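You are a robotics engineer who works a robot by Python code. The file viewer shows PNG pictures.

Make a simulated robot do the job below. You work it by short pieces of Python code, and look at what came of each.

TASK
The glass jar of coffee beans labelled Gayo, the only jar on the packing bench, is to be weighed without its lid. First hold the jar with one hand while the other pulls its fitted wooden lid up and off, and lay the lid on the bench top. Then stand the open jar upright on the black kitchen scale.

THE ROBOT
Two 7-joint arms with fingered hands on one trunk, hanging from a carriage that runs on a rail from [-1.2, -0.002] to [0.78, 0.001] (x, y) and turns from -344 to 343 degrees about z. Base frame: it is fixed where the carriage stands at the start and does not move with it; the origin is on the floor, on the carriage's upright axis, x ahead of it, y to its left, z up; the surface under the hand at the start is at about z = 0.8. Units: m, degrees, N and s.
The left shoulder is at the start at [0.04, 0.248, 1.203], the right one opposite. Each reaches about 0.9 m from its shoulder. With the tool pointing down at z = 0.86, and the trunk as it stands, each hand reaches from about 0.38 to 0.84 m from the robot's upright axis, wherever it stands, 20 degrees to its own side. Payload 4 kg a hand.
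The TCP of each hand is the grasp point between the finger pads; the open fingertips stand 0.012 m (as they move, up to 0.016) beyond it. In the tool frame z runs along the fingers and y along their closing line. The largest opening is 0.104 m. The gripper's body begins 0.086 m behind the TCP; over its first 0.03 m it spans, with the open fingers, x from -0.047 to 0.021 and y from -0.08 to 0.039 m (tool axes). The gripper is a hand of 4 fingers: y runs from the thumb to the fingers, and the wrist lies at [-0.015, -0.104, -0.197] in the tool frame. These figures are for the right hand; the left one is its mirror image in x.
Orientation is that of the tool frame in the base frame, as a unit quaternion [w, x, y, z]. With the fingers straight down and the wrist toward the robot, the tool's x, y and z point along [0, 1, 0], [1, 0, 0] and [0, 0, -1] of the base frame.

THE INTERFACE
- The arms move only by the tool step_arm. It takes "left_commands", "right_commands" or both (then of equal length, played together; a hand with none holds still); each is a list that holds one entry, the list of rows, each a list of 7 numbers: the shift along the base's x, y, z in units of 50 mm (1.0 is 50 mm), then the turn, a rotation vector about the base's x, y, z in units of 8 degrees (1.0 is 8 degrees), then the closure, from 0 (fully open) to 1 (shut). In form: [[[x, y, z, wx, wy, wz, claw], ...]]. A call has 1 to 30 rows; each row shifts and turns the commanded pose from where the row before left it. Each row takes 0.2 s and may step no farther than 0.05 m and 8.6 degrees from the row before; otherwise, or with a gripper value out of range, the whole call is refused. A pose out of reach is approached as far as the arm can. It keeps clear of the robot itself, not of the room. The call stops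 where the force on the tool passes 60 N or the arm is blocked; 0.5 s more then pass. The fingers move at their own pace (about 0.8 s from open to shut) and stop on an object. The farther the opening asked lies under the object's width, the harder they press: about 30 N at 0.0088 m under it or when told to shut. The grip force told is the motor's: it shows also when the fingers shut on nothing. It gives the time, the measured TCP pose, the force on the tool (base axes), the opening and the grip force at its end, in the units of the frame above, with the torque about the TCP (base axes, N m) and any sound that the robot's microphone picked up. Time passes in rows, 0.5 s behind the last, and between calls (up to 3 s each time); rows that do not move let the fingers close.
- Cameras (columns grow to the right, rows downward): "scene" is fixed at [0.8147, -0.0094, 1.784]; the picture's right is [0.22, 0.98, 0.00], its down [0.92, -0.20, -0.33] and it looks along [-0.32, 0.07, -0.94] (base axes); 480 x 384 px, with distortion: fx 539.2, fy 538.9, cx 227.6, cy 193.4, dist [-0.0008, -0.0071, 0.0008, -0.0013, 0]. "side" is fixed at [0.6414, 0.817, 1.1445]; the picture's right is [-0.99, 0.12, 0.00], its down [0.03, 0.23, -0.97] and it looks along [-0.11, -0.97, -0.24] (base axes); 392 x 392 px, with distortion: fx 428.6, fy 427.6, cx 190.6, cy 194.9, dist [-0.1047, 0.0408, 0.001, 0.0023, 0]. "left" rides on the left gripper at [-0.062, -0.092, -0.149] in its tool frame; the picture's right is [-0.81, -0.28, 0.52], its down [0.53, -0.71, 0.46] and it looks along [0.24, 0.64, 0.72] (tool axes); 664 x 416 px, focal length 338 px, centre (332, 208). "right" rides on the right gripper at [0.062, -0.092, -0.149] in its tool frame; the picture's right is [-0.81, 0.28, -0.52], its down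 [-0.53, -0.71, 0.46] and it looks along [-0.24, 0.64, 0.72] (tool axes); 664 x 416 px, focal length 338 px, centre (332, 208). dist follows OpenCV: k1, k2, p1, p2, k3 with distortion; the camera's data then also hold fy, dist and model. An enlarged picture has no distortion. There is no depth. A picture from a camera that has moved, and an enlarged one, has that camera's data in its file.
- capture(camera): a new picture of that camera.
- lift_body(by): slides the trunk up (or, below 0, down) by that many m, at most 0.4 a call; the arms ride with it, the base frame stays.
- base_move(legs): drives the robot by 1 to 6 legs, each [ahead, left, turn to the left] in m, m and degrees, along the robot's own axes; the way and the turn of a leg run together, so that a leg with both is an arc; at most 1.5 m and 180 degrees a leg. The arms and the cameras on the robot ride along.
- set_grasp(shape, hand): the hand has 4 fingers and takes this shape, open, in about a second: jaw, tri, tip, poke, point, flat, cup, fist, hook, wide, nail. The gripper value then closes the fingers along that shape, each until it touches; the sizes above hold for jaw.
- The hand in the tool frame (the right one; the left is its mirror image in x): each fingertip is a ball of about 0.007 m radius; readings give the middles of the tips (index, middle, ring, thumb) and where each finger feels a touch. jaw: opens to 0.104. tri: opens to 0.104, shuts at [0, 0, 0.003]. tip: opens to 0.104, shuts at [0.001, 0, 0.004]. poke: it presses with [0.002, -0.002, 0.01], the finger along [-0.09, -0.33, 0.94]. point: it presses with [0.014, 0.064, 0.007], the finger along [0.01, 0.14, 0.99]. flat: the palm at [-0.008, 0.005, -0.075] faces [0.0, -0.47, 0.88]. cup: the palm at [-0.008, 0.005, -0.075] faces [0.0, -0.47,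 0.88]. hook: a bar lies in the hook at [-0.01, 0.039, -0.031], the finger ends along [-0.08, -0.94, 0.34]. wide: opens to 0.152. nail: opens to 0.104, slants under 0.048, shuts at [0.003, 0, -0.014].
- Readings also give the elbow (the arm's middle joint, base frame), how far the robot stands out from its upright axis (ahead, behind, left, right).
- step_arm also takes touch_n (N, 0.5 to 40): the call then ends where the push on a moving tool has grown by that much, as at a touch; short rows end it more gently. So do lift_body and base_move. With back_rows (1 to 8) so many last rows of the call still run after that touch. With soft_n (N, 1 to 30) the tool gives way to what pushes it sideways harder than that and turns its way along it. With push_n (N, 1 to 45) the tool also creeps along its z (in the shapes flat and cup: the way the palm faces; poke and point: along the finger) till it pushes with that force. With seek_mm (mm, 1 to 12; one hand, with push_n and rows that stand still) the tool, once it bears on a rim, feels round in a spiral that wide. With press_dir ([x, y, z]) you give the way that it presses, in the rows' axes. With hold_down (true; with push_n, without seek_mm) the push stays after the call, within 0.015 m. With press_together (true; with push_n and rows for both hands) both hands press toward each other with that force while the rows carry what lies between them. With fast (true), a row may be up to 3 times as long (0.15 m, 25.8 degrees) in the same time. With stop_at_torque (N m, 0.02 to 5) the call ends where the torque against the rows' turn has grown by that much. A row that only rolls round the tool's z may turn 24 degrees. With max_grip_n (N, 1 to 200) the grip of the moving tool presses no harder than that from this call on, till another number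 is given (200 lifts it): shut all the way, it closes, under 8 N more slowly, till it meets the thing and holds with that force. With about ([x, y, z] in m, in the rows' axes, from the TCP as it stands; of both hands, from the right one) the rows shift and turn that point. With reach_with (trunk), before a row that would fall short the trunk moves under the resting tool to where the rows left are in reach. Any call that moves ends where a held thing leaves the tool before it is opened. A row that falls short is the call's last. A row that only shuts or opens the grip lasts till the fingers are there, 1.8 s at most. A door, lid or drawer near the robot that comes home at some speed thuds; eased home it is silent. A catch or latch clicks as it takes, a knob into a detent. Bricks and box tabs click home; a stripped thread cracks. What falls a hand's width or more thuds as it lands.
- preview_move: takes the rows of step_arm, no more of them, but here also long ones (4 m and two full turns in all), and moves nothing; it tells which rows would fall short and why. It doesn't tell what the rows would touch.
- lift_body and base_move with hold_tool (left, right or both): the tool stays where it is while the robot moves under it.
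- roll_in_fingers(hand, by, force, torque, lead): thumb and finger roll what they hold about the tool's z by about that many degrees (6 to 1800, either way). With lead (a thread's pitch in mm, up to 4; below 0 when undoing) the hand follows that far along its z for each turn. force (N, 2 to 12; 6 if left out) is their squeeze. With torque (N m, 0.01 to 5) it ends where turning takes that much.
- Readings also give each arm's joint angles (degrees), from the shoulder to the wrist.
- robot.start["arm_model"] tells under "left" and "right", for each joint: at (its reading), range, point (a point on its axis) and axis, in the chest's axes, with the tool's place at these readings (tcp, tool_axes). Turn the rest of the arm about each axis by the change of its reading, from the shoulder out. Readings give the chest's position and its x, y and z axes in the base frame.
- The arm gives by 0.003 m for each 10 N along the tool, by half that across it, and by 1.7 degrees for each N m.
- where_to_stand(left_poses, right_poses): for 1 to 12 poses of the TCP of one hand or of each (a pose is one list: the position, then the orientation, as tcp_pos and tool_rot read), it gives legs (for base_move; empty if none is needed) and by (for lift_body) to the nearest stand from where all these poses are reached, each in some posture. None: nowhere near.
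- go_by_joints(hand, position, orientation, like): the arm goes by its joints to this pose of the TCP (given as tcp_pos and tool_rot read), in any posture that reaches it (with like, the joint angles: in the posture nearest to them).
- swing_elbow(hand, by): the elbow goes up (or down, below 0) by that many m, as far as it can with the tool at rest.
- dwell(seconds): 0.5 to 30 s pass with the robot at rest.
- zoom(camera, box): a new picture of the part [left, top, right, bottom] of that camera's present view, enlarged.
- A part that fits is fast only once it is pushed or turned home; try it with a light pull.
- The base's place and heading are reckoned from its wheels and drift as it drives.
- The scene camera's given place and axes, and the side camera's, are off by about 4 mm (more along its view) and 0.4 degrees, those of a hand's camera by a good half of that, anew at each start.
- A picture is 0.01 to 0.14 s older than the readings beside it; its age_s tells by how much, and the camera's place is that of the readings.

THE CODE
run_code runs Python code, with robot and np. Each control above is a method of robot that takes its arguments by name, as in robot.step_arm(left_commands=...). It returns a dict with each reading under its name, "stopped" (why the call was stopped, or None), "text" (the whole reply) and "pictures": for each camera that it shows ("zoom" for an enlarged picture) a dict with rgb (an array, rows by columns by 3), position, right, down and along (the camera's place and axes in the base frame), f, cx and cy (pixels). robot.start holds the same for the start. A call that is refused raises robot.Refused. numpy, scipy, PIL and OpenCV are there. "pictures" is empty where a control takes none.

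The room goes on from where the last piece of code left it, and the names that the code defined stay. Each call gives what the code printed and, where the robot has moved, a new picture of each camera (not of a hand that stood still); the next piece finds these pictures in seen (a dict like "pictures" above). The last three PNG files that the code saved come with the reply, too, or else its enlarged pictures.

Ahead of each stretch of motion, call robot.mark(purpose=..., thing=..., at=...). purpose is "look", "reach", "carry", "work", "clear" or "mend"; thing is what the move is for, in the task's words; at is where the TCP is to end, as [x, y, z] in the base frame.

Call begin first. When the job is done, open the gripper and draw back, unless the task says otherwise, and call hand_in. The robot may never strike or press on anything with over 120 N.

Request:
begin()

```text
The code runs in /workdir/runs/start0.
clock: 0.0
left_tcp_pos: [0.5772, 0.2396, 1.1285]
left_tool_rot: [0.0, 0.708, 0.707, -0.002]
left_ft_force: [-0.6, -0.1, 0.0]
left_ft_torque: [-0.01, 0.0, -0.03]
left_grip_width: 0.1035
left_finger_force: 0.1
left_shape: jaw
left_fingertips: [[-0.0055, 0.0576, 0.0029], [0.0107, 0.0587, 0.0038], [0.0283, 0.0591, -0.0001], [0.0002, -0.0585, 0.002]]
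left_joint angles: [79.4, 53.0, -57.8, 107.7, 62.3, -90.1, 46.7]
left_elbow: [0.2556, 0.4921, 1.1795]
right_tcp_pos: [0.6026, -0.2283, 1.0869]
right_tool_rot: [-0.001, 0.707, 0.707, 0.0]
right_ft_force: [0.3, 0.3, -0.4]
right_ft_torque: [0.01, 0.0, -0.03]
right_grip_width: 0.1036
right_finger_force: 0.2
right_shape: jaw
right_fingertips: [[0.0055, 0.0586, 0.0031], [-0.0114, 0.0594, 0.0038], [-0.0282, 0.0595, 0.0004], [0.0004, -0.0595, 0.0014]]
right_joint angles: [71.9, 48.2, -54.8, 104.0, -124.9, 88.1, -134.9]
right_elbow: [0.2683, -0.4723, 1.1465]
trunk travel left (down, up): [-0.325, 0.438]
robot x, y, heading: [-0.0012, 0.0013, 0.2]
stands out: [0.679, 0.094, 0.572, 0.555]
chest position: [0.0002, -0.0007, 1.2044]
chest axes: [[1.0, 0.0, 0.0], [0.0, 1.0, 0.0], [0.0, 0.0, 1.0]]
at 0 s; pictures: scene, right, left, side
```

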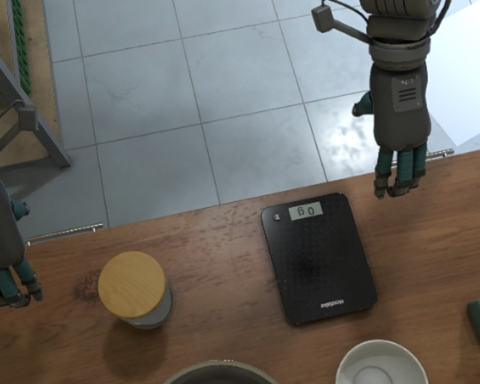

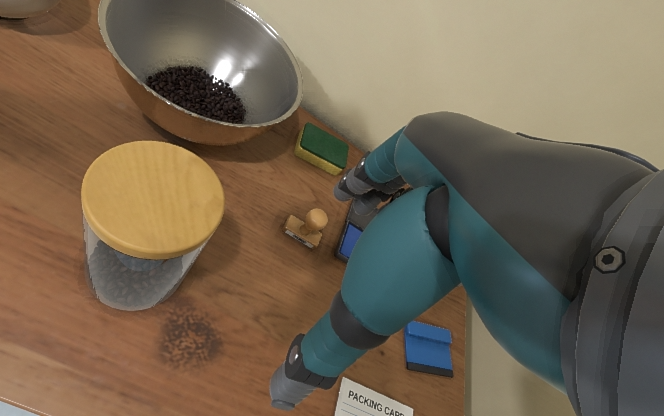

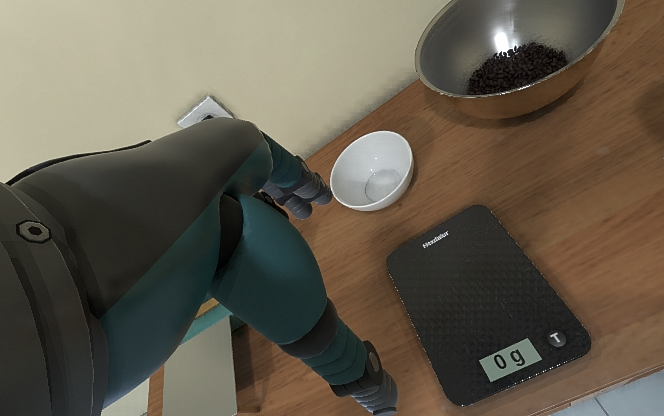

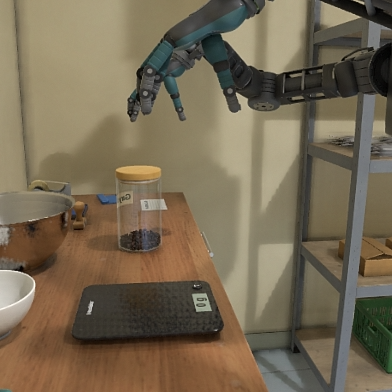

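```python
import pprint
s=robot.start
print(s.keys())
for k,v in s['pictures'].items():
    print(k,{a:b for a,b in v.items() if a!='rgb'})
pprint.pprint(s['arm_model'])
z1=robot.zoom(camera='side',box=[95,150,185,270])
z2=robot.zoom(camera='scene',box=[80,235,200,350])
z3=robot.zoom(camera='right',box=[50,120,260,330])
for z in (z1,z2,z3):
    print({a:b for a,b in z['pictures']['zoom'].items() if a!='rgb'}, z['pictures']['zoom']['rgb'].shape)
```

```text
dict_keys(['stopped', 'text', 'clock', 'left_tcp_pos', 'left_tool_rot', 'left_ft_force', 'left_ft_torque', 'left_grip_width', 'left_finger_force', 'left_shape', 'left_fingertips', 'left_joint angles', 'left_elbow', 'right_tcp_pos', 'right_tool_rot', 'right_ft_force', 'right_ft_torque', 'right_grip_width', 'right_finger_force', 'right_shape', 'right_fingertips', 'right_joint angles', 'right_elbow', 'trunk travel left (down, up)', 'robot x, y, heading', 'stands out', 'chest position', 'chest axes', 'pictures', 'arm_model'])
scene {'position': array([ 0.8147, -0.0094,  1.784 ]), 'right': array([0.2162, 0.9764, 0.    ]), 'down': array([ 0.9207, -0.2039, -0.3327]), 'along': array([-0.3248,  0.0719, -0.943 ]), 'f': 539.2, 'cx': 227.6, 'cy': 193.4, 'fy': 538.9, 'dist': array([-0.0008, -0.0071,  0.0008, -0.0013,  0.    ]), 'model': 'radial', 'age_s': 0.033}
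right {'position': array([ 0.5103, -0.166 ,  1.235 ]), 'right': array([ 0.2751, -0.8108,  0.5167]), 'down': array([-0.7133, -0.5325, -0.4558]), 'along': array([ 0.6447, -0.2431, -0.7247]), 'f': 337.5, 'cx': 332.0, 'cy': 208.0, 'age_s': 0.022}
left {'position': array([0.4864, 0.1773, 1.2769]), 'right': array([-0.2775, -0.8114, -0.5144]), 'down': array([-0.7128,  0.5328, -0.4561]), 'along': array([ 0.6442,  0.24  , -0.7262]), 'f': 337.5, 'cx': 332.0, 'cy': 208.0, 'age_s': 0.038}
side {'position': array([0.6414, 0.817 , 1.1445]), 'right': array([-0.9932,  0.1161,  0.    ]), 'down': array([ 0.0274,  0.2346, -0.9717]), 'along': array([-0.1128, -0.9651, -0.2362]), 'f': 428.6, 'cx': 190.6, 'cy': 194.9, 'fy': 427.6, 'dist': array([-0.1047,  0.0408,  0.001 ,  0.0023,  0.    ]), 'model': 'radial', 'age_s': 0.038}
{'left': {'at': [79.38, 52.99, -57.78, 107.67, 62.34, -90.12, 46.72],
          'axis': [[0.0, -1.0, 0.0],
                   [0.1843, 0.0, 0.9829],
                   [-0.5916, -0.7985, 0.1109],
                   [0.2626, -0.321, -0.9099],
                   [-0.5467, 0.7276, -0.4144],
                   [-0.5823, -0.686, -0.4363],
                   [-0.6005, 0.0012, 0.7996]],
          'point': [[0.04, 0.1765, 0.0],
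                    [0.04, 0.2483, 0.0],
                    [0.0976, 0.326, -0.0108],
                    [0.2554, 0.4917, -0.0237],
                    [0.3414, 0.4285, 0.0234],
                    [0.4721, 0.2546, 0.1225],
                    [0.5051, 0.2545, 0.0785]],
          'range': [[-66.0, 170.0],
                    [-23.0, 147.0],
                    [-147.0, 147.0],
                    [2.0, 144.0],
                    [-164.0, 164.0],
                    [-115.0, 115.0],
                    [-172.0, 172.0]],
          'slides': [False, False, False, False, False, False, False],
          'tcp': [0.5762, 0.2393, -0.0749],
          'tool_axes': [[0.0002, 1.0, -0.0014],
                        [1.0, -0.0002, -0.0016],
                        [-0.0016, -0.0014, -1.0]]},
 'right': {'at': [71.89, 48.2, -54.81, 103.97, -124.85, 88.09, -134.87],
           'axis': [[0.0, -1.0, 0.0],
                    [-0.3109, 0.0, -0.9505],
                    [0.6335, -0.7454, -0.2072],
                    [-0.1543, -0.3841, 0.9103],
                    [0.5829, 0.7085, 0.3978],
                    [-0.5666, 0.7053, -0.4261],
                    [0.6016, 0.0006, -0.7988]],
           'point': [[0.04, -0.1765, 0.0],
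                     [0.04, -0.2483, 0.0],
                     [0.1017, -0.3208, -0.0202],
                     [0.2689, -0.4734, -0.0562],
                     [0.359, -0.4119, -0.015],
                     [0.4983, -0.2425, 0.0801],
                     [0.5314, -0.2425, 0.0362]],
           'range': [[-66.0, 170.0],
                     [-23.0, 147.0],
                     [-147.0, 147.0],
                     [2.0, 144.0],
                     [-164.0, 164.0],
                     [-115.0, 115.0],
                     [-172.0, 172.0]],
           'slides': [False, False, False, False, False, False, False],
           'tcp': [0.6027, -0.2274, -0.1172],
           'tool_axes': [[-0.0006, 1.0, 0.0003],
                         [1.0, 0.0006, -0.0003],
                         [-0.0003, 0.0003, -1.0]]}}
{'position': array([0.6414, 0.817 , 1.1445]), 'right': array([-0.9932,  0.1161,  0.    ]), 'down': array([ 0.0274,  0.2346, -0.9717]), 'along': array([-0.1128, -0.9651, -0.2362]), 'f': 1385.3, 'cx': 361.0, 'cy': 146.6, 'age_s': 0.038} (392, 392, 3)
{'position': array([ 0.8147, -0.0094,  1.784 ]), 'right': array([0.2162, 0.9764, 0.    ]), 'down': array([ 0.9207, -0.2039, -0.3327]), 'along': array([-0.3248,  0.0719, -0.943 ]), 'f': 1800.8, 'cx': 532.1, 'cy': -139.0, 'age_s': 0.033} (384, 480, 3)
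{'position': array([ 0.5103, -0.166 ,  1.235 ]), 'right': array([ 0.2751, -0.8108,  0.5167]), 'down': array([-0.7133, -0.5325, -0.4558]), 'along': array([ 0.6447, -0.2431, -0.7247]), 'f': 668.6, 'cx': 657.7, 'cy': 174.3, 'age_s': 0.022} (416, 664, 3)
at 0 s; pictures: 002_zoom.png, 003_zoom.png, 004_zoom.png
```

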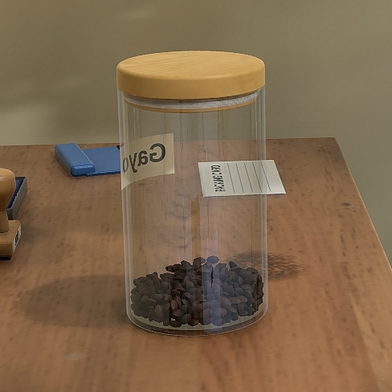

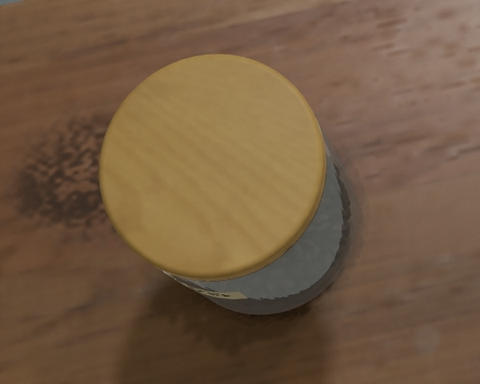

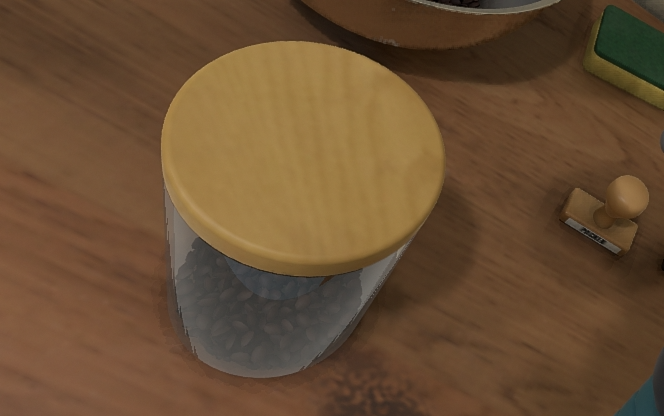

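```python
import cv2
from scipy.optimize import least_squares
from scipy.spatial.transform import Rotation as Rot
from PIL import Image
def proj(c,P):
    P=np.atleast_2d(P)-c['position']
    x=P@c['right'];y=P@c['down'];z=P@c['along']
    x=x/z;y=y/z
    if 'dist' in c:
        k1,k2,p1,p2,k3=c['dist'];r2=x*x+y*y
        rad=1+k1*r2+k2*r2*r2+k3*r2**3
        x,y=x*rad+2*p1*x*y+p2*(r2+2*x*x), y*rad+p1*(r2+2*y*y)+2*p2*x*y
    return np.c_[c['f']*x+c['cx'],c.get('fy',c['f'])*y+c['cy']]
def ray(c,u,v):
    if 'dist' in c:
        K=np.array([[c['f'],0,c['cx']],[0,c.get('fy',c['f']),c['cy']],[0,0,1]])
        x,y=cv2.undistortPoints(np.array([[[u,v]]],float),K,np.array(c['dist']))[0,0]
    else:
        x=(u-c['cx'])/c['f'];y=(v-c['cy'])/c['f']
    d=x*c['right']+y*c['down']+c['along']
    return np.array(c['position']),d/np.linalg.norm(d)
def onz(c,u,v,z):
    o,d=ray(c,u,v);return o+d*(z-o[2])/d[2]
def tri(*obs):
    A=np.zeros((3,3));b=np.zeros(3);rs=[]
    for c,u,v in obs:
        o,d=ray(c,u,v);M=np.eye(3)-np.outer(d,d);A+=M;b+=M@o;rs.append((o,M))
    p=np.linalg.solve(A,b)
    return p,[round(float(np.linalg.norm(M@(p-o))),4) for o,M in rs]
Z=[z['pictures']['zoom'] for z in (z1,z2,z3)]
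def lidmask(c,seed):
    hsv=cv2.cvtColor(c['rgb'].astype(np.uint8),cv2.COLOR_RGB2HSV)
    m=((hsv[...,0]>=16)&(hsv[...,0]<=27)&(hsv[...,1]>125)&(hsv[...,2]>70)).astype(np.uint8)
    m=cv2.morphologyEx(m,cv2.MORPH_OPEN,np.ones((5,5),np.uint8))
    n,l=cv2.connectedComponents(m);m=(l==l[seed[1],seed[0]]).astype(np.uint8)
    cs,_=cv2.findContours(m,cv2.RETR_EXTERNAL,cv2.CHAIN_APPROX_NONE)
    return max(cs,key=len)[:,0,:].astype(float)
cont=[lidmask(Z[0],(190,70)),lidmask(Z[1],(210,160)),lidmask(Z[2],(300,150))]
th=np.linspace(0,2*np.pi,180,endpoint=False)
def circ(x,y,z,r): return np.c_[x+r*np.cos(th),y+r*np.sin(th),np.full_like(th,z)]
dirs=np.c_[np.cos(th[::5]),np.sin(th[::5])]
def model(p):
    x,y,z,r,t=p
    return np.r_[circ(x,y,z,r-0.002),circ(x,y,z-0.002,r),circ(x,y,z-t,r)]
def res(p):
    o=[]
    for c,k in zip(Z,cont):
        q=proj(c,model(p))
        dist=np.linalg.norm(np.array(p[:3])-c['position'])
        o.append(((q@dirs.T).max(0)-(k@dirs.T).max(0)-0.5)*dist/c['f']*1000)
    return np.concatenate(o)
r=least_squares(res,[0.65,-0.13,0.96,0.045,0.015]);print(r.x,np.abs(r.fun).reshape(3,-1).mean(1))
lid=r.x
ims=[]
for c,k in zip(Z,cont):
    im=c['rgb'].astype(np.uint8).copy()
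    for u,v in k: im[int(v),int(u)]=(0,255,0)
    for u,v in proj(c,np.r_[model(lid),circ(lid[0],lid[1],0.8,lid[3])]): cv2.circle(im,(int(round(u)),int(round(v))),0,(255,0,0),-1)
    ims.append(im)
for i,im in enumerate(ims): Image.fromarray(im).save(f'fit{i}.png')
# each with own offsets
def res2(p):
    o=[]
    for i,(c,k) in enumerate(zip(Z,cont)):
        q=proj(c,model(p[:5]))+p[5+2*i:7+2*i]
        dist=np.linalg.norm(np.array(p[:3])-c['position'])
        o.append(((q@dirs.T).max(0)-(k@dirs.T).max(0)-0.5)*dist/c['f']*1000)
        o.append(p[5+2*i:7+2*i]*dist/c['f']*1000/[7,7,3][i]*1.0)
    return np.concatenate(o)
r2=least_squares(res2,list(lid)+[0]*6);print(r2.x, np.abs(r2.fun).mean())
P=s['pictures']
for name,(a,b) in dict(T=((277,216),(557,339)),disp=((305,211),(510,360)),logo=((332,304),(436,240))).items():
    print(name,tri((P['scene'],*a),(P['left'],*b)))
```

```text
[ 0.64971026 -0.11773184  0.98048738  0.04891415  0.01664006] [2.07318479 3.38601701 2.91828545]
[ 6.49699922e-01 -1.14112824e-01  9.88524834e-01  4.84144247e-02
  1.45496688e-02  1.92361566e+00  1.70576587e+01 -1.38122024e+01
  2.97666224e+00  4.49919600e+00  5.73616762e+00] 0.9833994623450016
T (array([0.55078546, 0.1430721 , 0.8343047 ]), [0.0009, 0.0009])
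disp (array([0.551645  , 0.19613002, 0.83184942]), [0.0004, 0.0004])
logo (array([0.72548552, 0.19767701, 0.82563078]), [0.0007, 0.0007])
at 0 s; pictures: fit0.png, fit1.png, fit2.png
```

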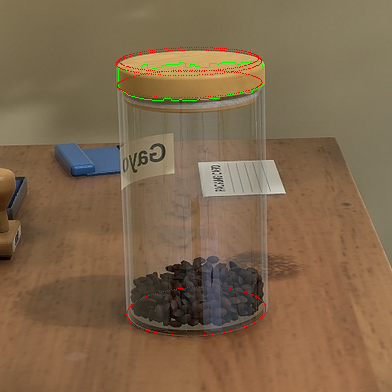

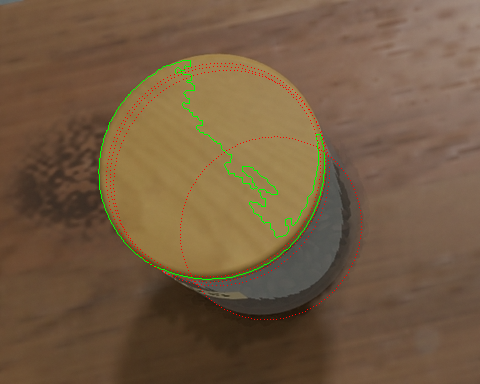

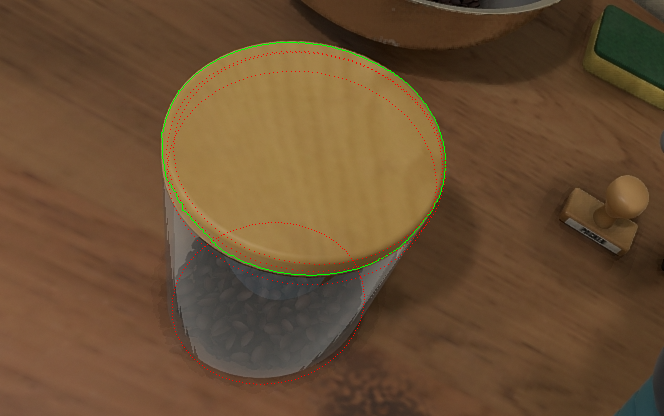

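```python
for c,pts in zip(Z,[[(190,62),(190,85),(190,30),(190,125)],[(270,100),(200,160),(340,90),(100,100),(60,280)],[(300,150),(500,150)]]):
    hsv=cv2.cvtColor(c['rgb'].astype(np.uint8),cv2.COLOR_RGB2HSV)
    print([ (tuple(hsv[v,u]),tuple(c['rgb'][v,u])) for u,v in pts])
def lidmask(c,seed,smin=100,hmin=16):
    hsv=cv2.cvtColor(cv2.GaussianBlur(c['rgb'].astype(np.uint8),(3,3),0),cv2.COLOR_RGB2HSV)
    m=((hsv[...,0]>=hmin)&(hsv[...,0]<=27)&(hsv[...,1]>smin)&(hsv[...,2]>60)).astype(np.uint8)
    m=cv2.morphologyEx(m,cv2.MORPH_OPEN,np.ones((7,7),np.uint8))
    n,l=cv2.connectedComponents(m);m=(l==l[seed[1],seed[0]]).astype(np.uint8)
    cs,_=cv2.findContours(m,cv2.RETR_EXTERNAL,cv2.CHAIN_APPROX_NONE)
    return max(cs,key=len)[:,0,:].astype(float)
cont=[lidmask(Z[0],(190,85),102),lidmask(Z[1],(210,160),100),lidmask(Z[2],(300,150),110)]
r=least_squares(res,[0.65,-0.13,0.96,0.045,0.015]);print(r.x,np.abs(r.fun).reshape(3,-1).mean(1))
lid=r.x
r2=least_squares(res2,list(lid)+[0]*6);print(r2.x, np.abs(r2.fun).mean())
for i,(c,k) in enumerate(zip(Z,cont)):
    im=c['rgb'].astype(np.uint8).copy()
    for u,v in k: im[int(v),int(u)]=(0,255,0)
    for u,v in proj(c,np.r_[model(lid),circ(lid[0],lid[1],0.8,lid[3])]): cv2.circle(im,(int(round(u)),int(round(v))),0,(255,0,0),-1)
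    Image.fromarray(im).save(f'fit{i}.png')
```

```text
[((np.uint8(19), np.uint8(127), np.uint8(203)), (np.uint8(203), np.uint8(166), np.uint8(102))), ((np.uint8(18), np.uint8(147), np.uint8(165)), (np.uint8(165), np.uint8(127), np.uint8(70))), ((np.uint8(20), np.uint8(92), np.uint8(122)), (np.uint8(122), np.uint8(108), np.uint8(78))), ((np.uint8(21), np.uint8(60), np.uint8(115)), (np.uint8(115), np.uint8(107), np.uint8(88)))]
[((np.uint8(19), np.uint8(115), np.uint8(158)), (np.uint8(158), np.uint8(133), np.uint8(87))), ((np.uint8(19), np.uint8(127), np.uint8(155)), (np.uint8(155), np.uint8(127), np.uint8(78))), ((np.uint8(11), np.uint8(91), np.uint8(135)), (np.uint8(135), np.uint8(105), np.uint8(87))), ((np.uint8(11), np.uint8(116), np.uint8(110)), (np.uint8(110), np.uint8(79), np.uint8(60))), ((np.uint8(14), np.uint8(124), np.uint8(105)), (np.uint8(105), np.uint8(78), np.uint8(54)))]
[((np.uint8(19), np.uint8(143), np.uint8(157)), (np.uint8(157), np.uint8(125), np.uint8(69))), ((np.uint8(13), np.uint8(140), np.uint8(102)), (np.uint8(102), np.uint8(71), np.uint8(46)))]
[ 0.64911985 -0.11705568  0.98340125  0.04939596  0.01992282] [1.72923134 2.41057695 2.18306395]
[  0.65290437  -0.11560922   0.98288507   0.04997992   0.0173292
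   6.07032256   4.60405474 -10.67234115 -12.29653309  -2.16632952
   1.05117995] 0.30150562228356464
at 0 s; pictures: fit0.png, fit1.png, fit2.png
```

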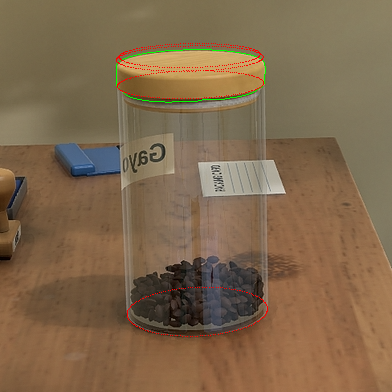

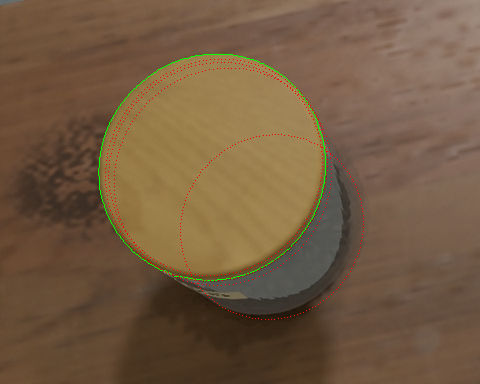

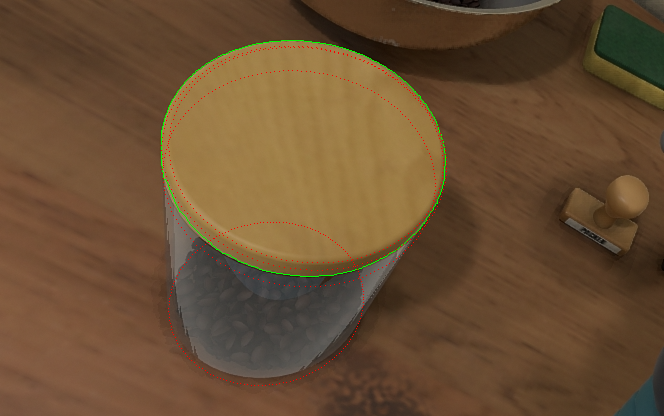

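```python
z4=robot.zoom(camera='side',box=[115,0,275,135])
z5=robot.zoom(camera='scene',box=[240,175,400,335])
z6=robot.zoom(camera='side',box=[60,230,240,370])
for z in (z4,z5,z6):
    print({a:b for a,b in z['pictures']['zoom'].items() if a in('f','cx','cy')}, z['pictures']['zoom']['rgb'].shape)
```

```text
{'f': 1024.1, 'cx': 185.8, 'cy': 502.8} (392, 392, 3)
{'f': 1293.0, 'cx': 18.1, 'cy': 44.1} (384, 480, 3)
{'f': 911.0, 'cx': 285.5, 'cy': -33.0} (392, 392, 3)
at 0 s; pictures: 005_zoom.png, 006_zoom.png, 007_zoom.png
```

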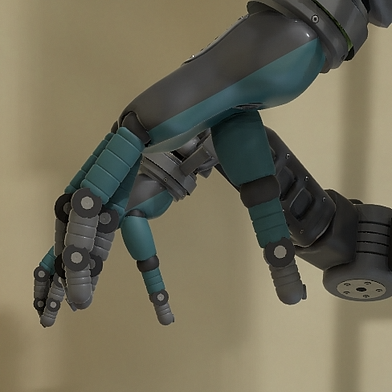

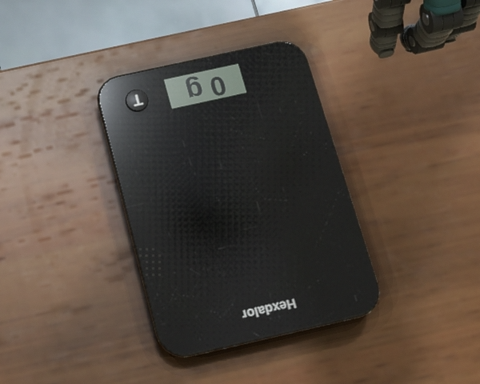

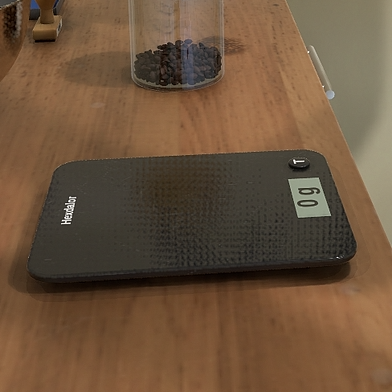

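```python
Z4,Z5,Z6=[z['pictures']['zoom'] for z in (z4,z5,z6)]
def q2R(q): return Rot.from_quat([q[1],q[2],q[3],q[0]])
def R2q(R):
    q=R.as_quat();return [float(q[3]),float(q[0]),float(q[1]),float(q[2])]
RL=q2R(s['left_tool_rot']);pL=np.array(s['left_tcp_pos'])
def ony(c,u,v,y):
    o,d=ray(c,u,v);return o+d*(y-o[1])/d[1]
for n,(u,v) in dict(thumbtip=(289,292),thumbj=(279,253),thumbj_in=(264,255),thumb2=(260,190),thumb2in=(243,195),thumbbase_in=(212,125),palm=(180,138),fbase_in=(143,150),f1=(86,203),f1in=(100,215),f2=(78,260),f2in=(90,265),ftip=(78,298),knuckle=(133,122),back=(180,55)).items():
    print(n,np.round(RL.inv().apply(ony(Z4,u,v,0.245)-pL),3))
print('T',tri((Z5,137,101),(Z6,298,161),(P['left'],557,339)))
print('disp',tri((Z5,205,86),(Z6,309,197),(P['left'],510,360)))
print('logo',tri((Z5,269,308),(Z6,69,210),(P['left'],436,240)))
# top-down maps
def topmap(c,z,xr=(0.4,1.1),yr=(-0.6,0.5),k=800):
    xs=np.arange(xr[1],xr[0],-1/k);ys=np.arange(yr[1],yr[0],-1/k)
    X,Y=np.meshgrid(xs,ys,indexing='ij')
    Pp=np.c_[X.ravel(),Y.ravel(),np.full(X.size,z)]
    uv=proj(c,Pp).astype(np.float32)
    uv[((Pp-c['position'])@c['along'])<0.05]=-10
    uv=uv.reshape(X.shape+(2,))
    im=cv2.remap(c['rgb'].astype(np.uint8),uv[...,0].copy(),uv[...,1].copy(),cv2.INTER_LINEAR)
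    for x in np.arange(np.ceil(xr[0]*10)/10,xr[1],0.1):
        v=int((xr[1]-x)*k);cv2.line(im,(0,v),(im.shape[1],v),(0,255,255),1);cv2.putText(im,f'{x:.1f}',(2,v-2),0,0.4,(255,255,0))
    for y in np.arange(np.ceil(yr[0]*10)/10,yr[1],0.1):
        u=int((yr[1]-y)*k);cv2.line(im,(u,0),(u,im.shape[0]),(0,255,255),1);cv2.putText(im,f'{y:.1f}',(u+2,12),0,0.4,(255,255,0))
    return im
for n in ('scene','right','left'):
    Image.fromarray(topmap(P[n],0.802)).save(f'top_{n}.png')
for u,v in [(95,80),(297,37),(384,312),(165,365)]: print(np.round(onz(Z5,u,v,0.826),3))
print('bowl rim',tri((P['right'],195,58),(P['left'],519,30)))
```

```text
thumbtip [ 0.005 -0.061  0.005]
thumbj [ 0.005 -0.055 -0.016]
thumbj_in [ 0.005 -0.046 -0.015]
thumb2 [ 0.005 -0.043 -0.05 ]
thumb2in [ 0.005 -0.034 -0.047]
thumbbase_in [ 0.005 -0.017 -0.083]
palm [ 0.005  0.    -0.076]
fbase_in [ 0.005  0.02  -0.07 ]
f1 [ 0.005  0.051 -0.043]
f1in [ 0.005  0.044 -0.036]
f2 [ 0.005  0.056 -0.013]
f2in [ 0.005  0.05  -0.01 ]
ftip [0.006 0.057 0.007]
knuckle [ 0.005  0.025 -0.084]
back [ 0.005  0.    -0.117]
T (array([0.55152265, 0.14375426, 0.81938691]), [0.0031, 0.0017, 0.0021])
disp (array([0.55100964, 0.19881404, 0.81671287]), [0.0037, 0.0017, 0.0034])
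logo (array([0.72697484, 0.19940182, 0.81756282]), [0.0032, 0.002, 0.0031])
[0.527 0.116 0.826]
[0.526 0.279 0.826]
[0.746 0.28  0.826]
[0.748 0.114 0.826]
bowl rim (array([ 0.85861678, -0.03486971,  0.94042047]), [0.004, 0.004])
at 0 s; pictures: top_scene.png, top_right.png, top_left.png
```

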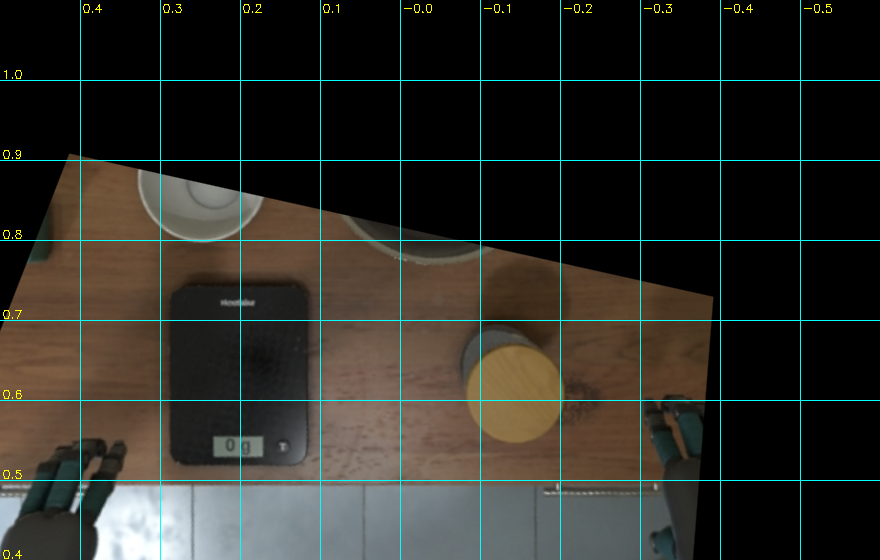

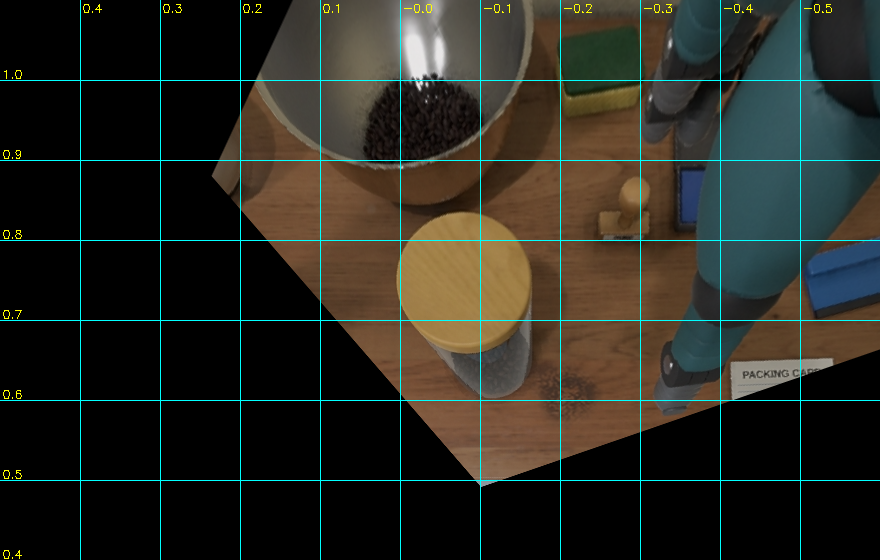

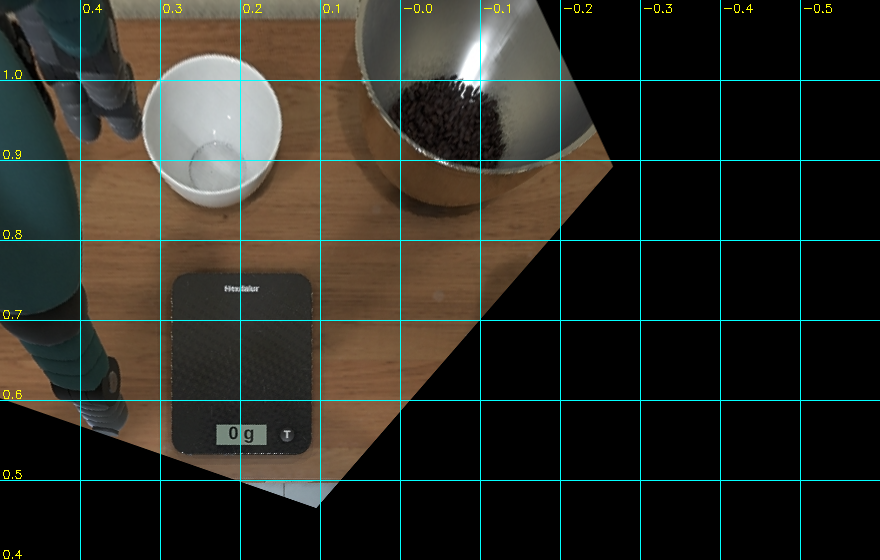

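```python
robot.mark(purpose='reach',thing='glass jar of coffee beans and its wooden lid',at=[0.658,-0.126,0.90])
a=robot.set_grasp(shape='wide',hand='left')
a=robot.set_grasp(shape='wide',hand='right')
print(a['text'])
z4=robot.zoom(camera='side',box=[105,0,275,135]);Z4=z4['pictures']['zoom']
```

```text
clock: 1.8
left_tcp_pos: [0.5772, 0.2396, 1.1284]
left_tool_rot: [0.0, 0.708, 0.707, -0.002]
left_ft_force: [0.6, 0.3, -0.1]
left_ft_torque: [0.0, -0.02, 0.01]
left_grip_width: 0.1515
left_finger_force: 0.1
left_shape: wide
left_fingertips: [[-0.0062, 0.0815, -0.0142], [0.0109, 0.0834, -0.0127], [0.028, 0.0835, -0.0172], [0.0004, -0.0836, -0.0151]]
left_joint angles: [79.4, 53.0, -57.8, 107.7, 62.3, -90.1, 46.7]
left_elbow: [0.2556, 0.4921, 1.1795]
right_tcp_pos: [0.6026, -0.2283, 1.0869]
right_tool_rot: [-0.001, 0.707, 0.707, 0.0]
right_ft_force: [-0.3, -0.2, -0.8]
right_ft_torque: [0.01, -0.01, 0.01]
right_grip_width: 0.1518
right_finger_force: 0.1
right_shape: wide
right_fingertips: [[0.006, 0.0821, -0.0137], [-0.0113, 0.0823, -0.0134], [-0.0288, 0.0813, -0.0157], [-0.0009, -0.0835, -0.0144]]
right_joint angles: [71.9, 48.2, -54.8, 104.0, -124.9, 88.1, -134.9]
right_elbow: [0.2683, -0.4723, 1.1465]
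trunk travel left (down, up): [-0.325, 0.438]
robot x, y, heading: [-0.0012, 0.0013, 0.2]
stands out: [0.699, 0.094, 0.572, 0.555]
chest position: [0.0002, -0.0007, 1.2044]
chest axes: [[1.0, 0.0, 0.0], [0.0, 1.0, 0.0], [0.0, 0.0, 1.0]]
at 2 s; pictures: scene, right, left, side, 010_zoom.png
```

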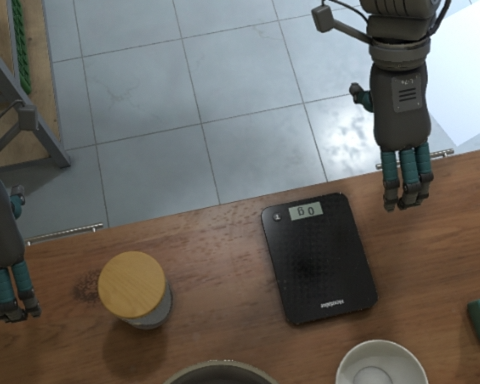

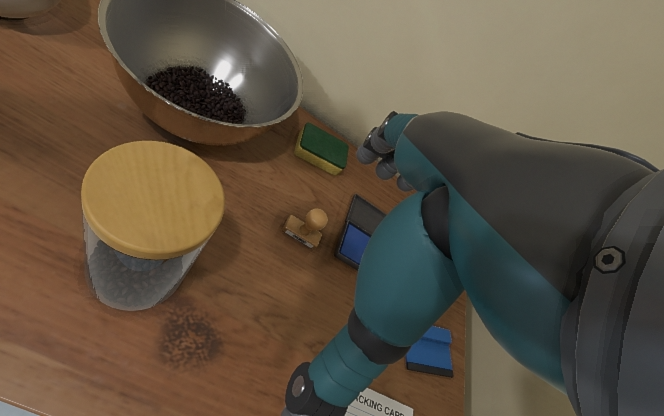

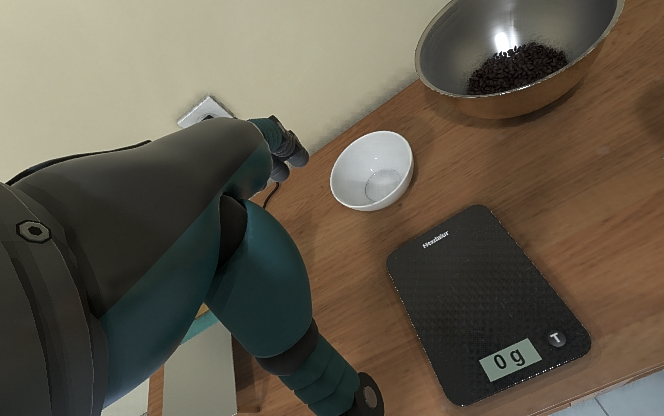

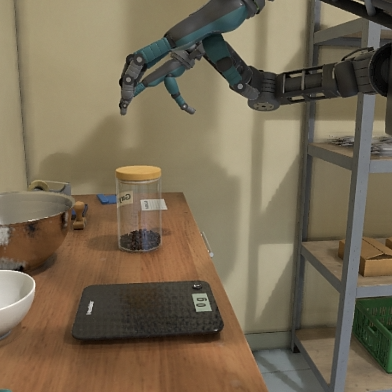

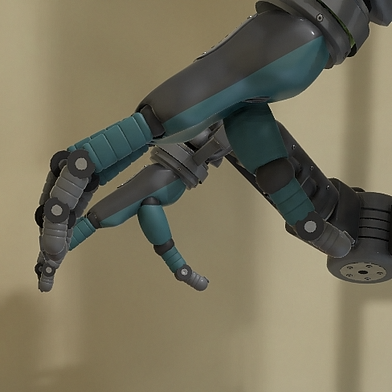

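```python
last=a
def pose(h,r=None):
    r=r or last
    return np.array(r[h+'_tcp_pos'],float),q2R(r[h+'_tool_rot'])
def Rside(hd):
    h=np.radians(hd);z=np.array([np.cos(h),np.sin(h),0]);x=np.array([0,0,-1.]);return Rot.from_matrix(np.c_[x,np.cross(z,x),z])
def Rdown(hd):
    h=np.radians(hd);y=np.array([np.cos(h),np.sin(h),0]);z=np.array([0,0,-1.]);return Rot.from_matrix(np.c_[np.cross(y,z),y,z])
def ease(t): return 0.5-0.5*np.cos(np.pi*np.clip(t,0,1))
def bez(pts,t):
    pts=[np.array(p,float) for p in pts]
    while len(pts)>1: pts=[a*(1-t)+b*t for a,b in zip(pts[:-1],pts[1:])]
    return pts[0]
def path(pts,R0,R1,n,rot_end=1.0,rot_start=0.0):
    rv=(R1*R0.inv()).as_rotvec()
    ts=np.linspace(0,1,400);C=np.array([bez(pts,t) for t in ts]);L=np.r_[0,np.cumsum(np.linalg.norm(np.diff(C,axis=0),axis=1))]
    out=[]
    for i in range(n+1):
        e=ease(i/n)*L[-1]
        p=np.array([np.interp(e,L,C[:,k]) for k in range(3)]) if L[-1]>1e-9 else C[0]
        out.append((p,Rot.from_rotvec(rv*ease((i/n-rot_start)/(rot_end-rot_start)))*R0))
    return out
def rows(ps,claw):
    cl=np.broadcast_to(claw,(len(ps)-1,));o=[]
    for (p0,R0),(p1,R1),c in zip(ps[:-1],ps[1:],cl):
        d=(p1-p0)/0.05;w=np.degrees((R1*R0.inv()).as_rotvec())/8
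        assert np.linalg.norm(d)<=1.0 and np.linalg.norm(w)<=1.07,(np.linalg.norm(d),np.linalg.norm(w))
        o.append([float(x) for x in (*d,*w,c)])
    return o
AM=s['arm_model']
def fk(h,q,chest=np.array([0,0,1.2044])):
    m=AM[h];R=Rot.identity();t=np.zeros(3);pts=[]
    for i in range(7):
        ax=np.array(m['axis'][i]);ax=ax/np.linalg.norm(ax);p=np.array(m['point'][i])
        pts.append(R.apply(p)+t+chest)
        Ri=Rot.from_rotvec(ax*np.radians(q[i]-m['at'][i]))
        t=t+R.apply(p-Ri.apply(p));R=R*Ri
    return R.apply(m['tcp'])+t+chest,R*Rot.from_matrix(np.array(m['tool_axes']).T),pts
def ik(h,p,R,q0):
    def f(q):
        pp,RR,_=fk(h,q);return np.r_[(pp-p)*1000,np.degrees((RR*R.inv()).as_rotvec())*3,(q-q0)*0.02]
    rg=np.array(AM[h]['range']);r=least_squares(f,np.clip(q0,rg[:,0]+.1,rg[:,1]-.1),bounds=(rg[:,0],rg[:,1]));return r.x,np.abs(r.fun[:6]).max()
J=np.array([0.652,-0.116,0])
for hd in (-60,-75):
    pl,Rl=pose('left');Rg=Rside(hd);zg=Rg.apply([0,0,1])
    G=J+Rg.apply([0,0,0.005]);G[2]=0.90
    pre=G-0.09*zg
    ps=path([pl,pre-0.10*zg+[0,0,0.03],pre],Rl,Rg,20,0.9)+path([pre,G],Rg,Rg,6)[1:]
    S=G+np.array([0,0.313,0.02])
    ps2=path([G,G+[0,0,0.08],S+[0,0,0.08],S],Rg,Rg,12)
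    q=np.array(last['left_joint angles'])
    print(hd)
    for i,(p,R) in enumerate(ps+ps2):
        q,e=ik('left',p,R,q)
        if i%3==0: print(i,np.round(p,3),np.round(q),round(e,1),np.round(fk('left',q)[2][3],2),np.round(fk('left',q)[2][5],2))
    print(robot.preview_move(left_commands=[rows(ps,0)])['text'])
```

```text
-60
0 [0.577 0.24  1.128] [ 79.  53. -58. 107.  62. -90.  47.] 0.0 [0.26 0.49 1.18] [0.47 0.26 1.33]
3 [0.576 0.225 1.114] [ 76.  55. -57. 110.  62. -85.  52.] 0.0 [0.25 0.5  1.17] [0.47 0.26 1.31]
6 [0.574 0.186 1.075] [ 65.  58. -55. 117.  58. -69.  68.] 0.0 [0.22 0.51 1.14] [0.45 0.26 1.24]
9 [0.573 0.127 1.02 ] [ 47.  57. -52. 121.  37. -49.  93.] 0.0 [0.19 0.51 1.08] [0.42 0.24 1.14]
12 [0.578 0.062 0.964] [ 22.  41. -43. 116.   3. -34. 115.] 0.0 [0.16 0.44 0.97] [0.4  0.19 1.02]
15 [0.59  0.003 0.922] [  8.  15. -32. 102. -19. -17. 121.] 0.0 [0.11 0.32 0.89] [0.4  0.13 0.93]
18 [ 0.605 -0.035  0.903] [  6.   1. -26.  91. -27.  -6. 119.] 0.0 [0.1  0.24 0.88] [0.42 0.08 0.89]
21 [ 0.613 -0.048  0.9  ] [  7.  -2. -26.  88. -28.  -6. 119.] 0.0 [0.11 0.22 0.89] [0.42 0.07 0.89]
24 [ 0.643 -0.101  0.9  ] [ 12. -13. -22.  76. -33.  -2. 115.] 0.0 [0.13 0.16 0.9 ] [0.45 0.02 0.89]
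27 [ 0.654 -0.12   0.9  ] [ 14. -17. -19.  70. -35.  -0. 113.] 0.0 [0.14 0.14 0.91] [ 0.47 -0.    0.89]
30 [ 0.654 -0.089  0.94 ] [ 16.  -8. -26.  81. -27.  -9. 117.] 0.0 [0.15 0.19 0.9 ] [0.47 0.03 0.92]
33 [0.655 0.034 0.97 ] [ 17.  15. -30.  95. -10. -14. 121.] 0.0 [0.16 0.32 0.91] [0.47 0.15 0.95]
36 [0.654 0.159 0.957] [ 15.  33. -28.  95.  -1.  -5. 127.] 0.0 [0.14 0.42 0.94] [0.47 0.28 0.94]
39 [0.654 0.193 0.92 ] [ 14.  35. -27.  89.  -0.   3. 127.] 0.0 [0.13 0.42 0.94] [0.47 0.31 0.91]
every row is in reach
left fingertips at the last pose, as now bent (base frame): [[0.718, -0.067, 0.905], [0.719, -0.068, 0.888], [0.718, -0.064, 0.871], [0.573, -0.15, 0.9]]
-75
0 [0.577 0.24  1.128] [ 79.  53. -58. 107.  62. -90.  47.] 0.0 [0.26 0.49 1.18] [0.47 0.26 1.33]
3 [0.579 0.226 1.114] [ 76.  54. -57. 109.  63. -85.  50.] 0.0 [0.25 0.5  1.17] [0.47 0.26 1.31]
6 [0.585 0.189 1.074] [ 65.  57. -54. 112.  63. -68.  61.] 0.0 [0.23 0.51 1.14] [0.47 0.27 1.25]
9 [0.594 0.134 1.018] [ 50.  56. -52. 112.  56. -44.  75.] 0.0 [0.21 0.5  1.09] [0.46 0.27 1.14]
12 [0.606 0.071 0.963] [ 32.  44. -47. 105.  41. -22.  86.] 0.0 [0.19 0.46 1.01] [0.46 0.23 1.02]
15 [0.618 0.013 0.922] [ 25.  29. -44.  92.  36.  -5.  86.] 0.0 [0.18 0.38 0.95] [0.47 0.18 0.93]
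18 [ 0.628 -0.026  0.903] [ 25.  21. -46.  82.  36.   3.  86.] 0.0 [0.19 0.34 0.93] [0.48 0.14 0.89]
21 [ 0.632 -0.04   0.9  ] [ 26.  18. -46.  80.  35.   3.  85.] 0.0 [0.2  0.33 0.93] [0.48 0.12 0.89]
24 [ 0.647 -0.099  0.9  ] [ 28.   8. -45.  71.  33.   3.  82.] 0.0 [0.21 0.27 0.93] [0.5  0.06 0.89]
27 [ 0.653 -0.121  0.9  ] [ 30.   4. -45.  67.  32.   3.  81.] 0.0 [0.22 0.25 0.93] [0.5  0.04 0.89]
30 [ 0.653 -0.09   0.94 ] [ 28.   9. -42.  77.  33.  -4.  82.] 0.0 [0.21 0.28 0.93] [0.5  0.07 0.92]
33 [0.653 0.033 0.97 ] [ 32.  31. -47.  89.  43.  -1.  90.] 0.0 [0.21 0.4  0.97] [0.5  0.2  0.95]
36 [0.653 0.159 0.957] [ 43.  51. -66.  86.  44.  16. 108.] 0.0 [0.2  0.48 1.05] [0.5  0.32 0.94]
39 [0.653 0.192 0.92 ] [ 44.  51. -71.  79.  41.  24. 113.] 0.0 [0.21 0.48 1.05] [0.5  0.36 0.91]
every row is in reach
left fingertips at the last pose, as now bent (base frame): [[0.728, -0.086, 0.905], [0.729, -0.087, 0.888], [0.729, -0.083, 0.871], [0.568, -0.128, 0.9]]
at 2 s; pictures: scene, side
```

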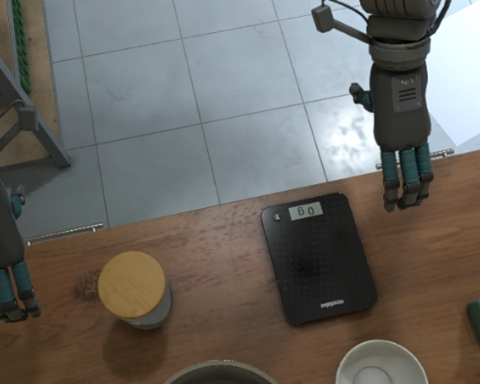

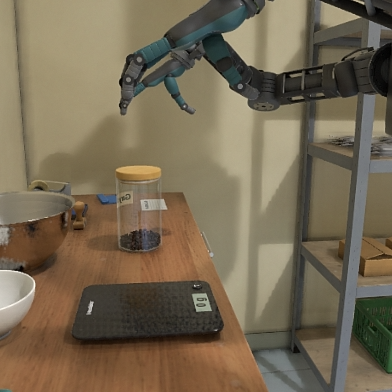

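```python
Rg=Rside(-65);zg=Rg.apply([0,0,1])
G=J+0.005*zg;G[2]=0.90
pre=G-0.08*zg
pl,Rl=pose('left');pr,Rr=pose('right')
Rt=Rdown(0)
above=np.array([0.652,-0.111,1.025])
pL_=path([pl,pre-0.10*zg+[0,0,0.03],pre],Rl,Rg,20,0.9)
pR_=path([pr,above+[0,0,0.05],above],Rr,Rt,20)
print(robot.preview_move(left_commands=[rows(pL_,0)],right_commands=[rows(pR_,0)])['text'])
robot.mark(purpose='reach',thing='glass jar of coffee beans (left hand), its wooden lid (right hand)',at=[float(x) for x in G])
last=robot.step_arm(left_commands=[rows(pL_,0)],right_commands=[rows(pR_,0)])
print(last['text']);print(pre,R2q(Rg))
```

```text
every row is in reach
left fingertips at the last pose, as now bent (base frame): [[0.688, -0.001, 0.906], [0.689, -0.001, 0.889], [0.688, 0.003, 0.872], [0.537, -0.07, 0.9]]
right fingertips at the last pose, as now bent (base frame): [[0.734, -0.104, 1.038], [0.734, -0.121, 1.037], [0.734, -0.138, 1.04], [0.569, -0.111, 1.038]]
clock: 6.2
left_tcp_pos: [0.6188, -0.0477, 0.8997]
left_tool_rot: [0.596, 0.38, 0.596, -0.381]
left_ft_force: [0.1, 0.1, -0.2]
left_ft_torque: [-0.01, 0.03, -0.01]
left_grip_width: 0.1515
left_finger_force: 0.1
left_shape: wide
left_fingertips: [[-0.0062, 0.0815, -0.0142], [0.0109, 0.0834, -0.0127], [0.028, 0.0835, -0.0172], [0.0004, -0.0836, -0.0151]]
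left_joint angles: [11.7, 4.5, -30.2, 86.0, -12.8, -4.4, 112.5]
left_elbow: [0.1341, 0.2605, 0.8899]
right_tcp_pos: [0.6511, -0.1105, 1.023]
right_tool_rot: [-0.001, 0.707, 0.707, 0.0]
right_ft_force: [0.1, 0.5, -0.3]
right_ft_torque: [-0.02, 0.04, -0.05]
right_grip_width: 0.1519
right_finger_force: 0.0
right_shape: wide
right_fingertips: [[0.0071, 0.0833, -0.0149], [-0.0102, 0.0833, -0.0136], [-0.0286, 0.083, -0.0171], [-0.0001, -0.0845, -0.0147]]
right_joint angles: [72.1, 29.4, -63.2, 89.9, -135.7, 84.2, -128.7]
right_elbow: [0.3262, -0.3854, 1.1232]
left joints allow a turn about the tool's z of: [110.0, -180.0]
right joints allow a turn about the tool's z of: [110.0, -30.0]
trunk travel left (down, up): [-0.325, 0.438]
robot x, y, heading: [-0.0012, 0.0013, 0.2]
stands out: [0.749, 0.094, 0.328, 0.464]
chest position: [0.0002, -0.0008, 1.2045]
chest axes: [[1.0, 0.0, 0.0], [0.0, 1.0, -0.0001], [0.0, 0.0001, 1.0]]
[ 0.62030363 -0.04802692  0.9       ] [0.5963678105290182, 0.37992819659091526, 0.5963678105290181, -0.37992819659091526]
at 6 s; pictures: scene, right, left, side
```

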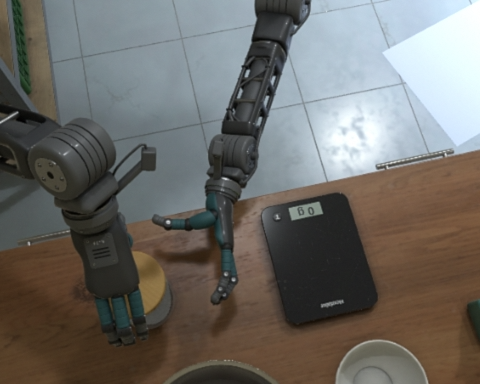

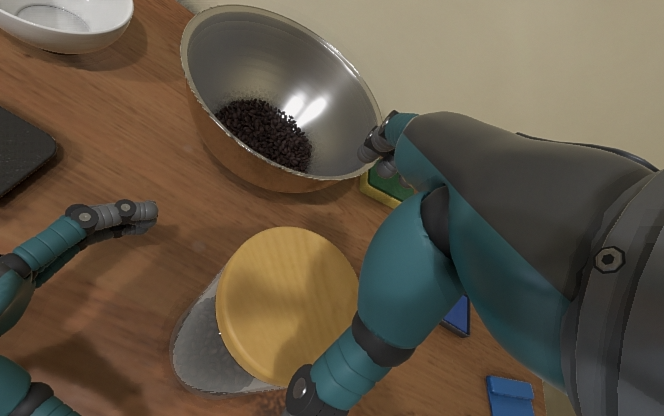

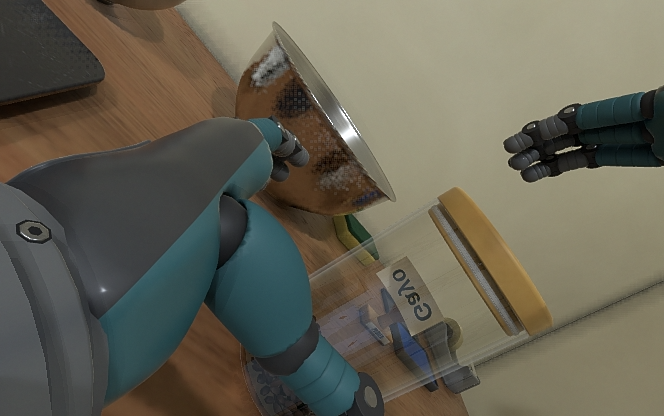

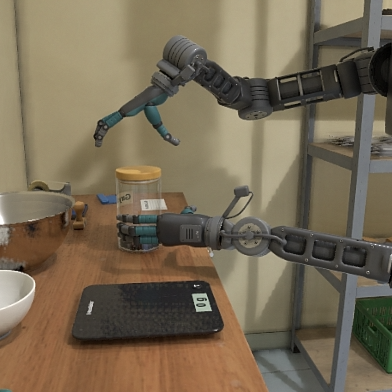

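```python
za=robot.zoom(camera='left',box=[400,170,590,360])['pictures']['zoom']
zb=robot.zoom(camera='right',box=[160,210,380,410])['pictures']['zoom']
m=[0.652,-0.116,0.983,0.0495,0.016]
for i,c in enumerate((za,zb)):
    im=c['rgb'].astype(np.uint8).copy()
    for u,v in proj(c,np.r_[model(m),circ(m[0],m[1],0.802,0.048)]): cv2.circle(im,(int(round(u)),int(round(v))),0,(255,0,0),-1)
    for f,(h) in enumerate(('left','right')):
        p,R=pose(h)
        for t in last[h+'_fingertips']:
            u,v=proj(c,p+R.apply(t))[0]
            if abs(u)<2000 and abs(v)<2000: cv2.circle(im,(int(u),int(v)),2,(0,255,0),-1)
    Image.fromarray(im).save(f'fit{i}.png')
c=seen['left'];im=c['rgb'].astype(np.uint8).copy()
for h in ('left','right'):
    p,R=pose(h)
    for t in last[h+'_fingertips']:
        u,v=proj(c,p+R.apply(t))[0]
        if abs(u)<2000 and abs(v)<2000: cv2.circle(im,(int(u),int(v)),1,(0,255,0),-1)
Image.fromarray(im).save('fit2.png')
```

```text
at 6 s; pictures: fit0.png, fit1.png, fit2.png
```

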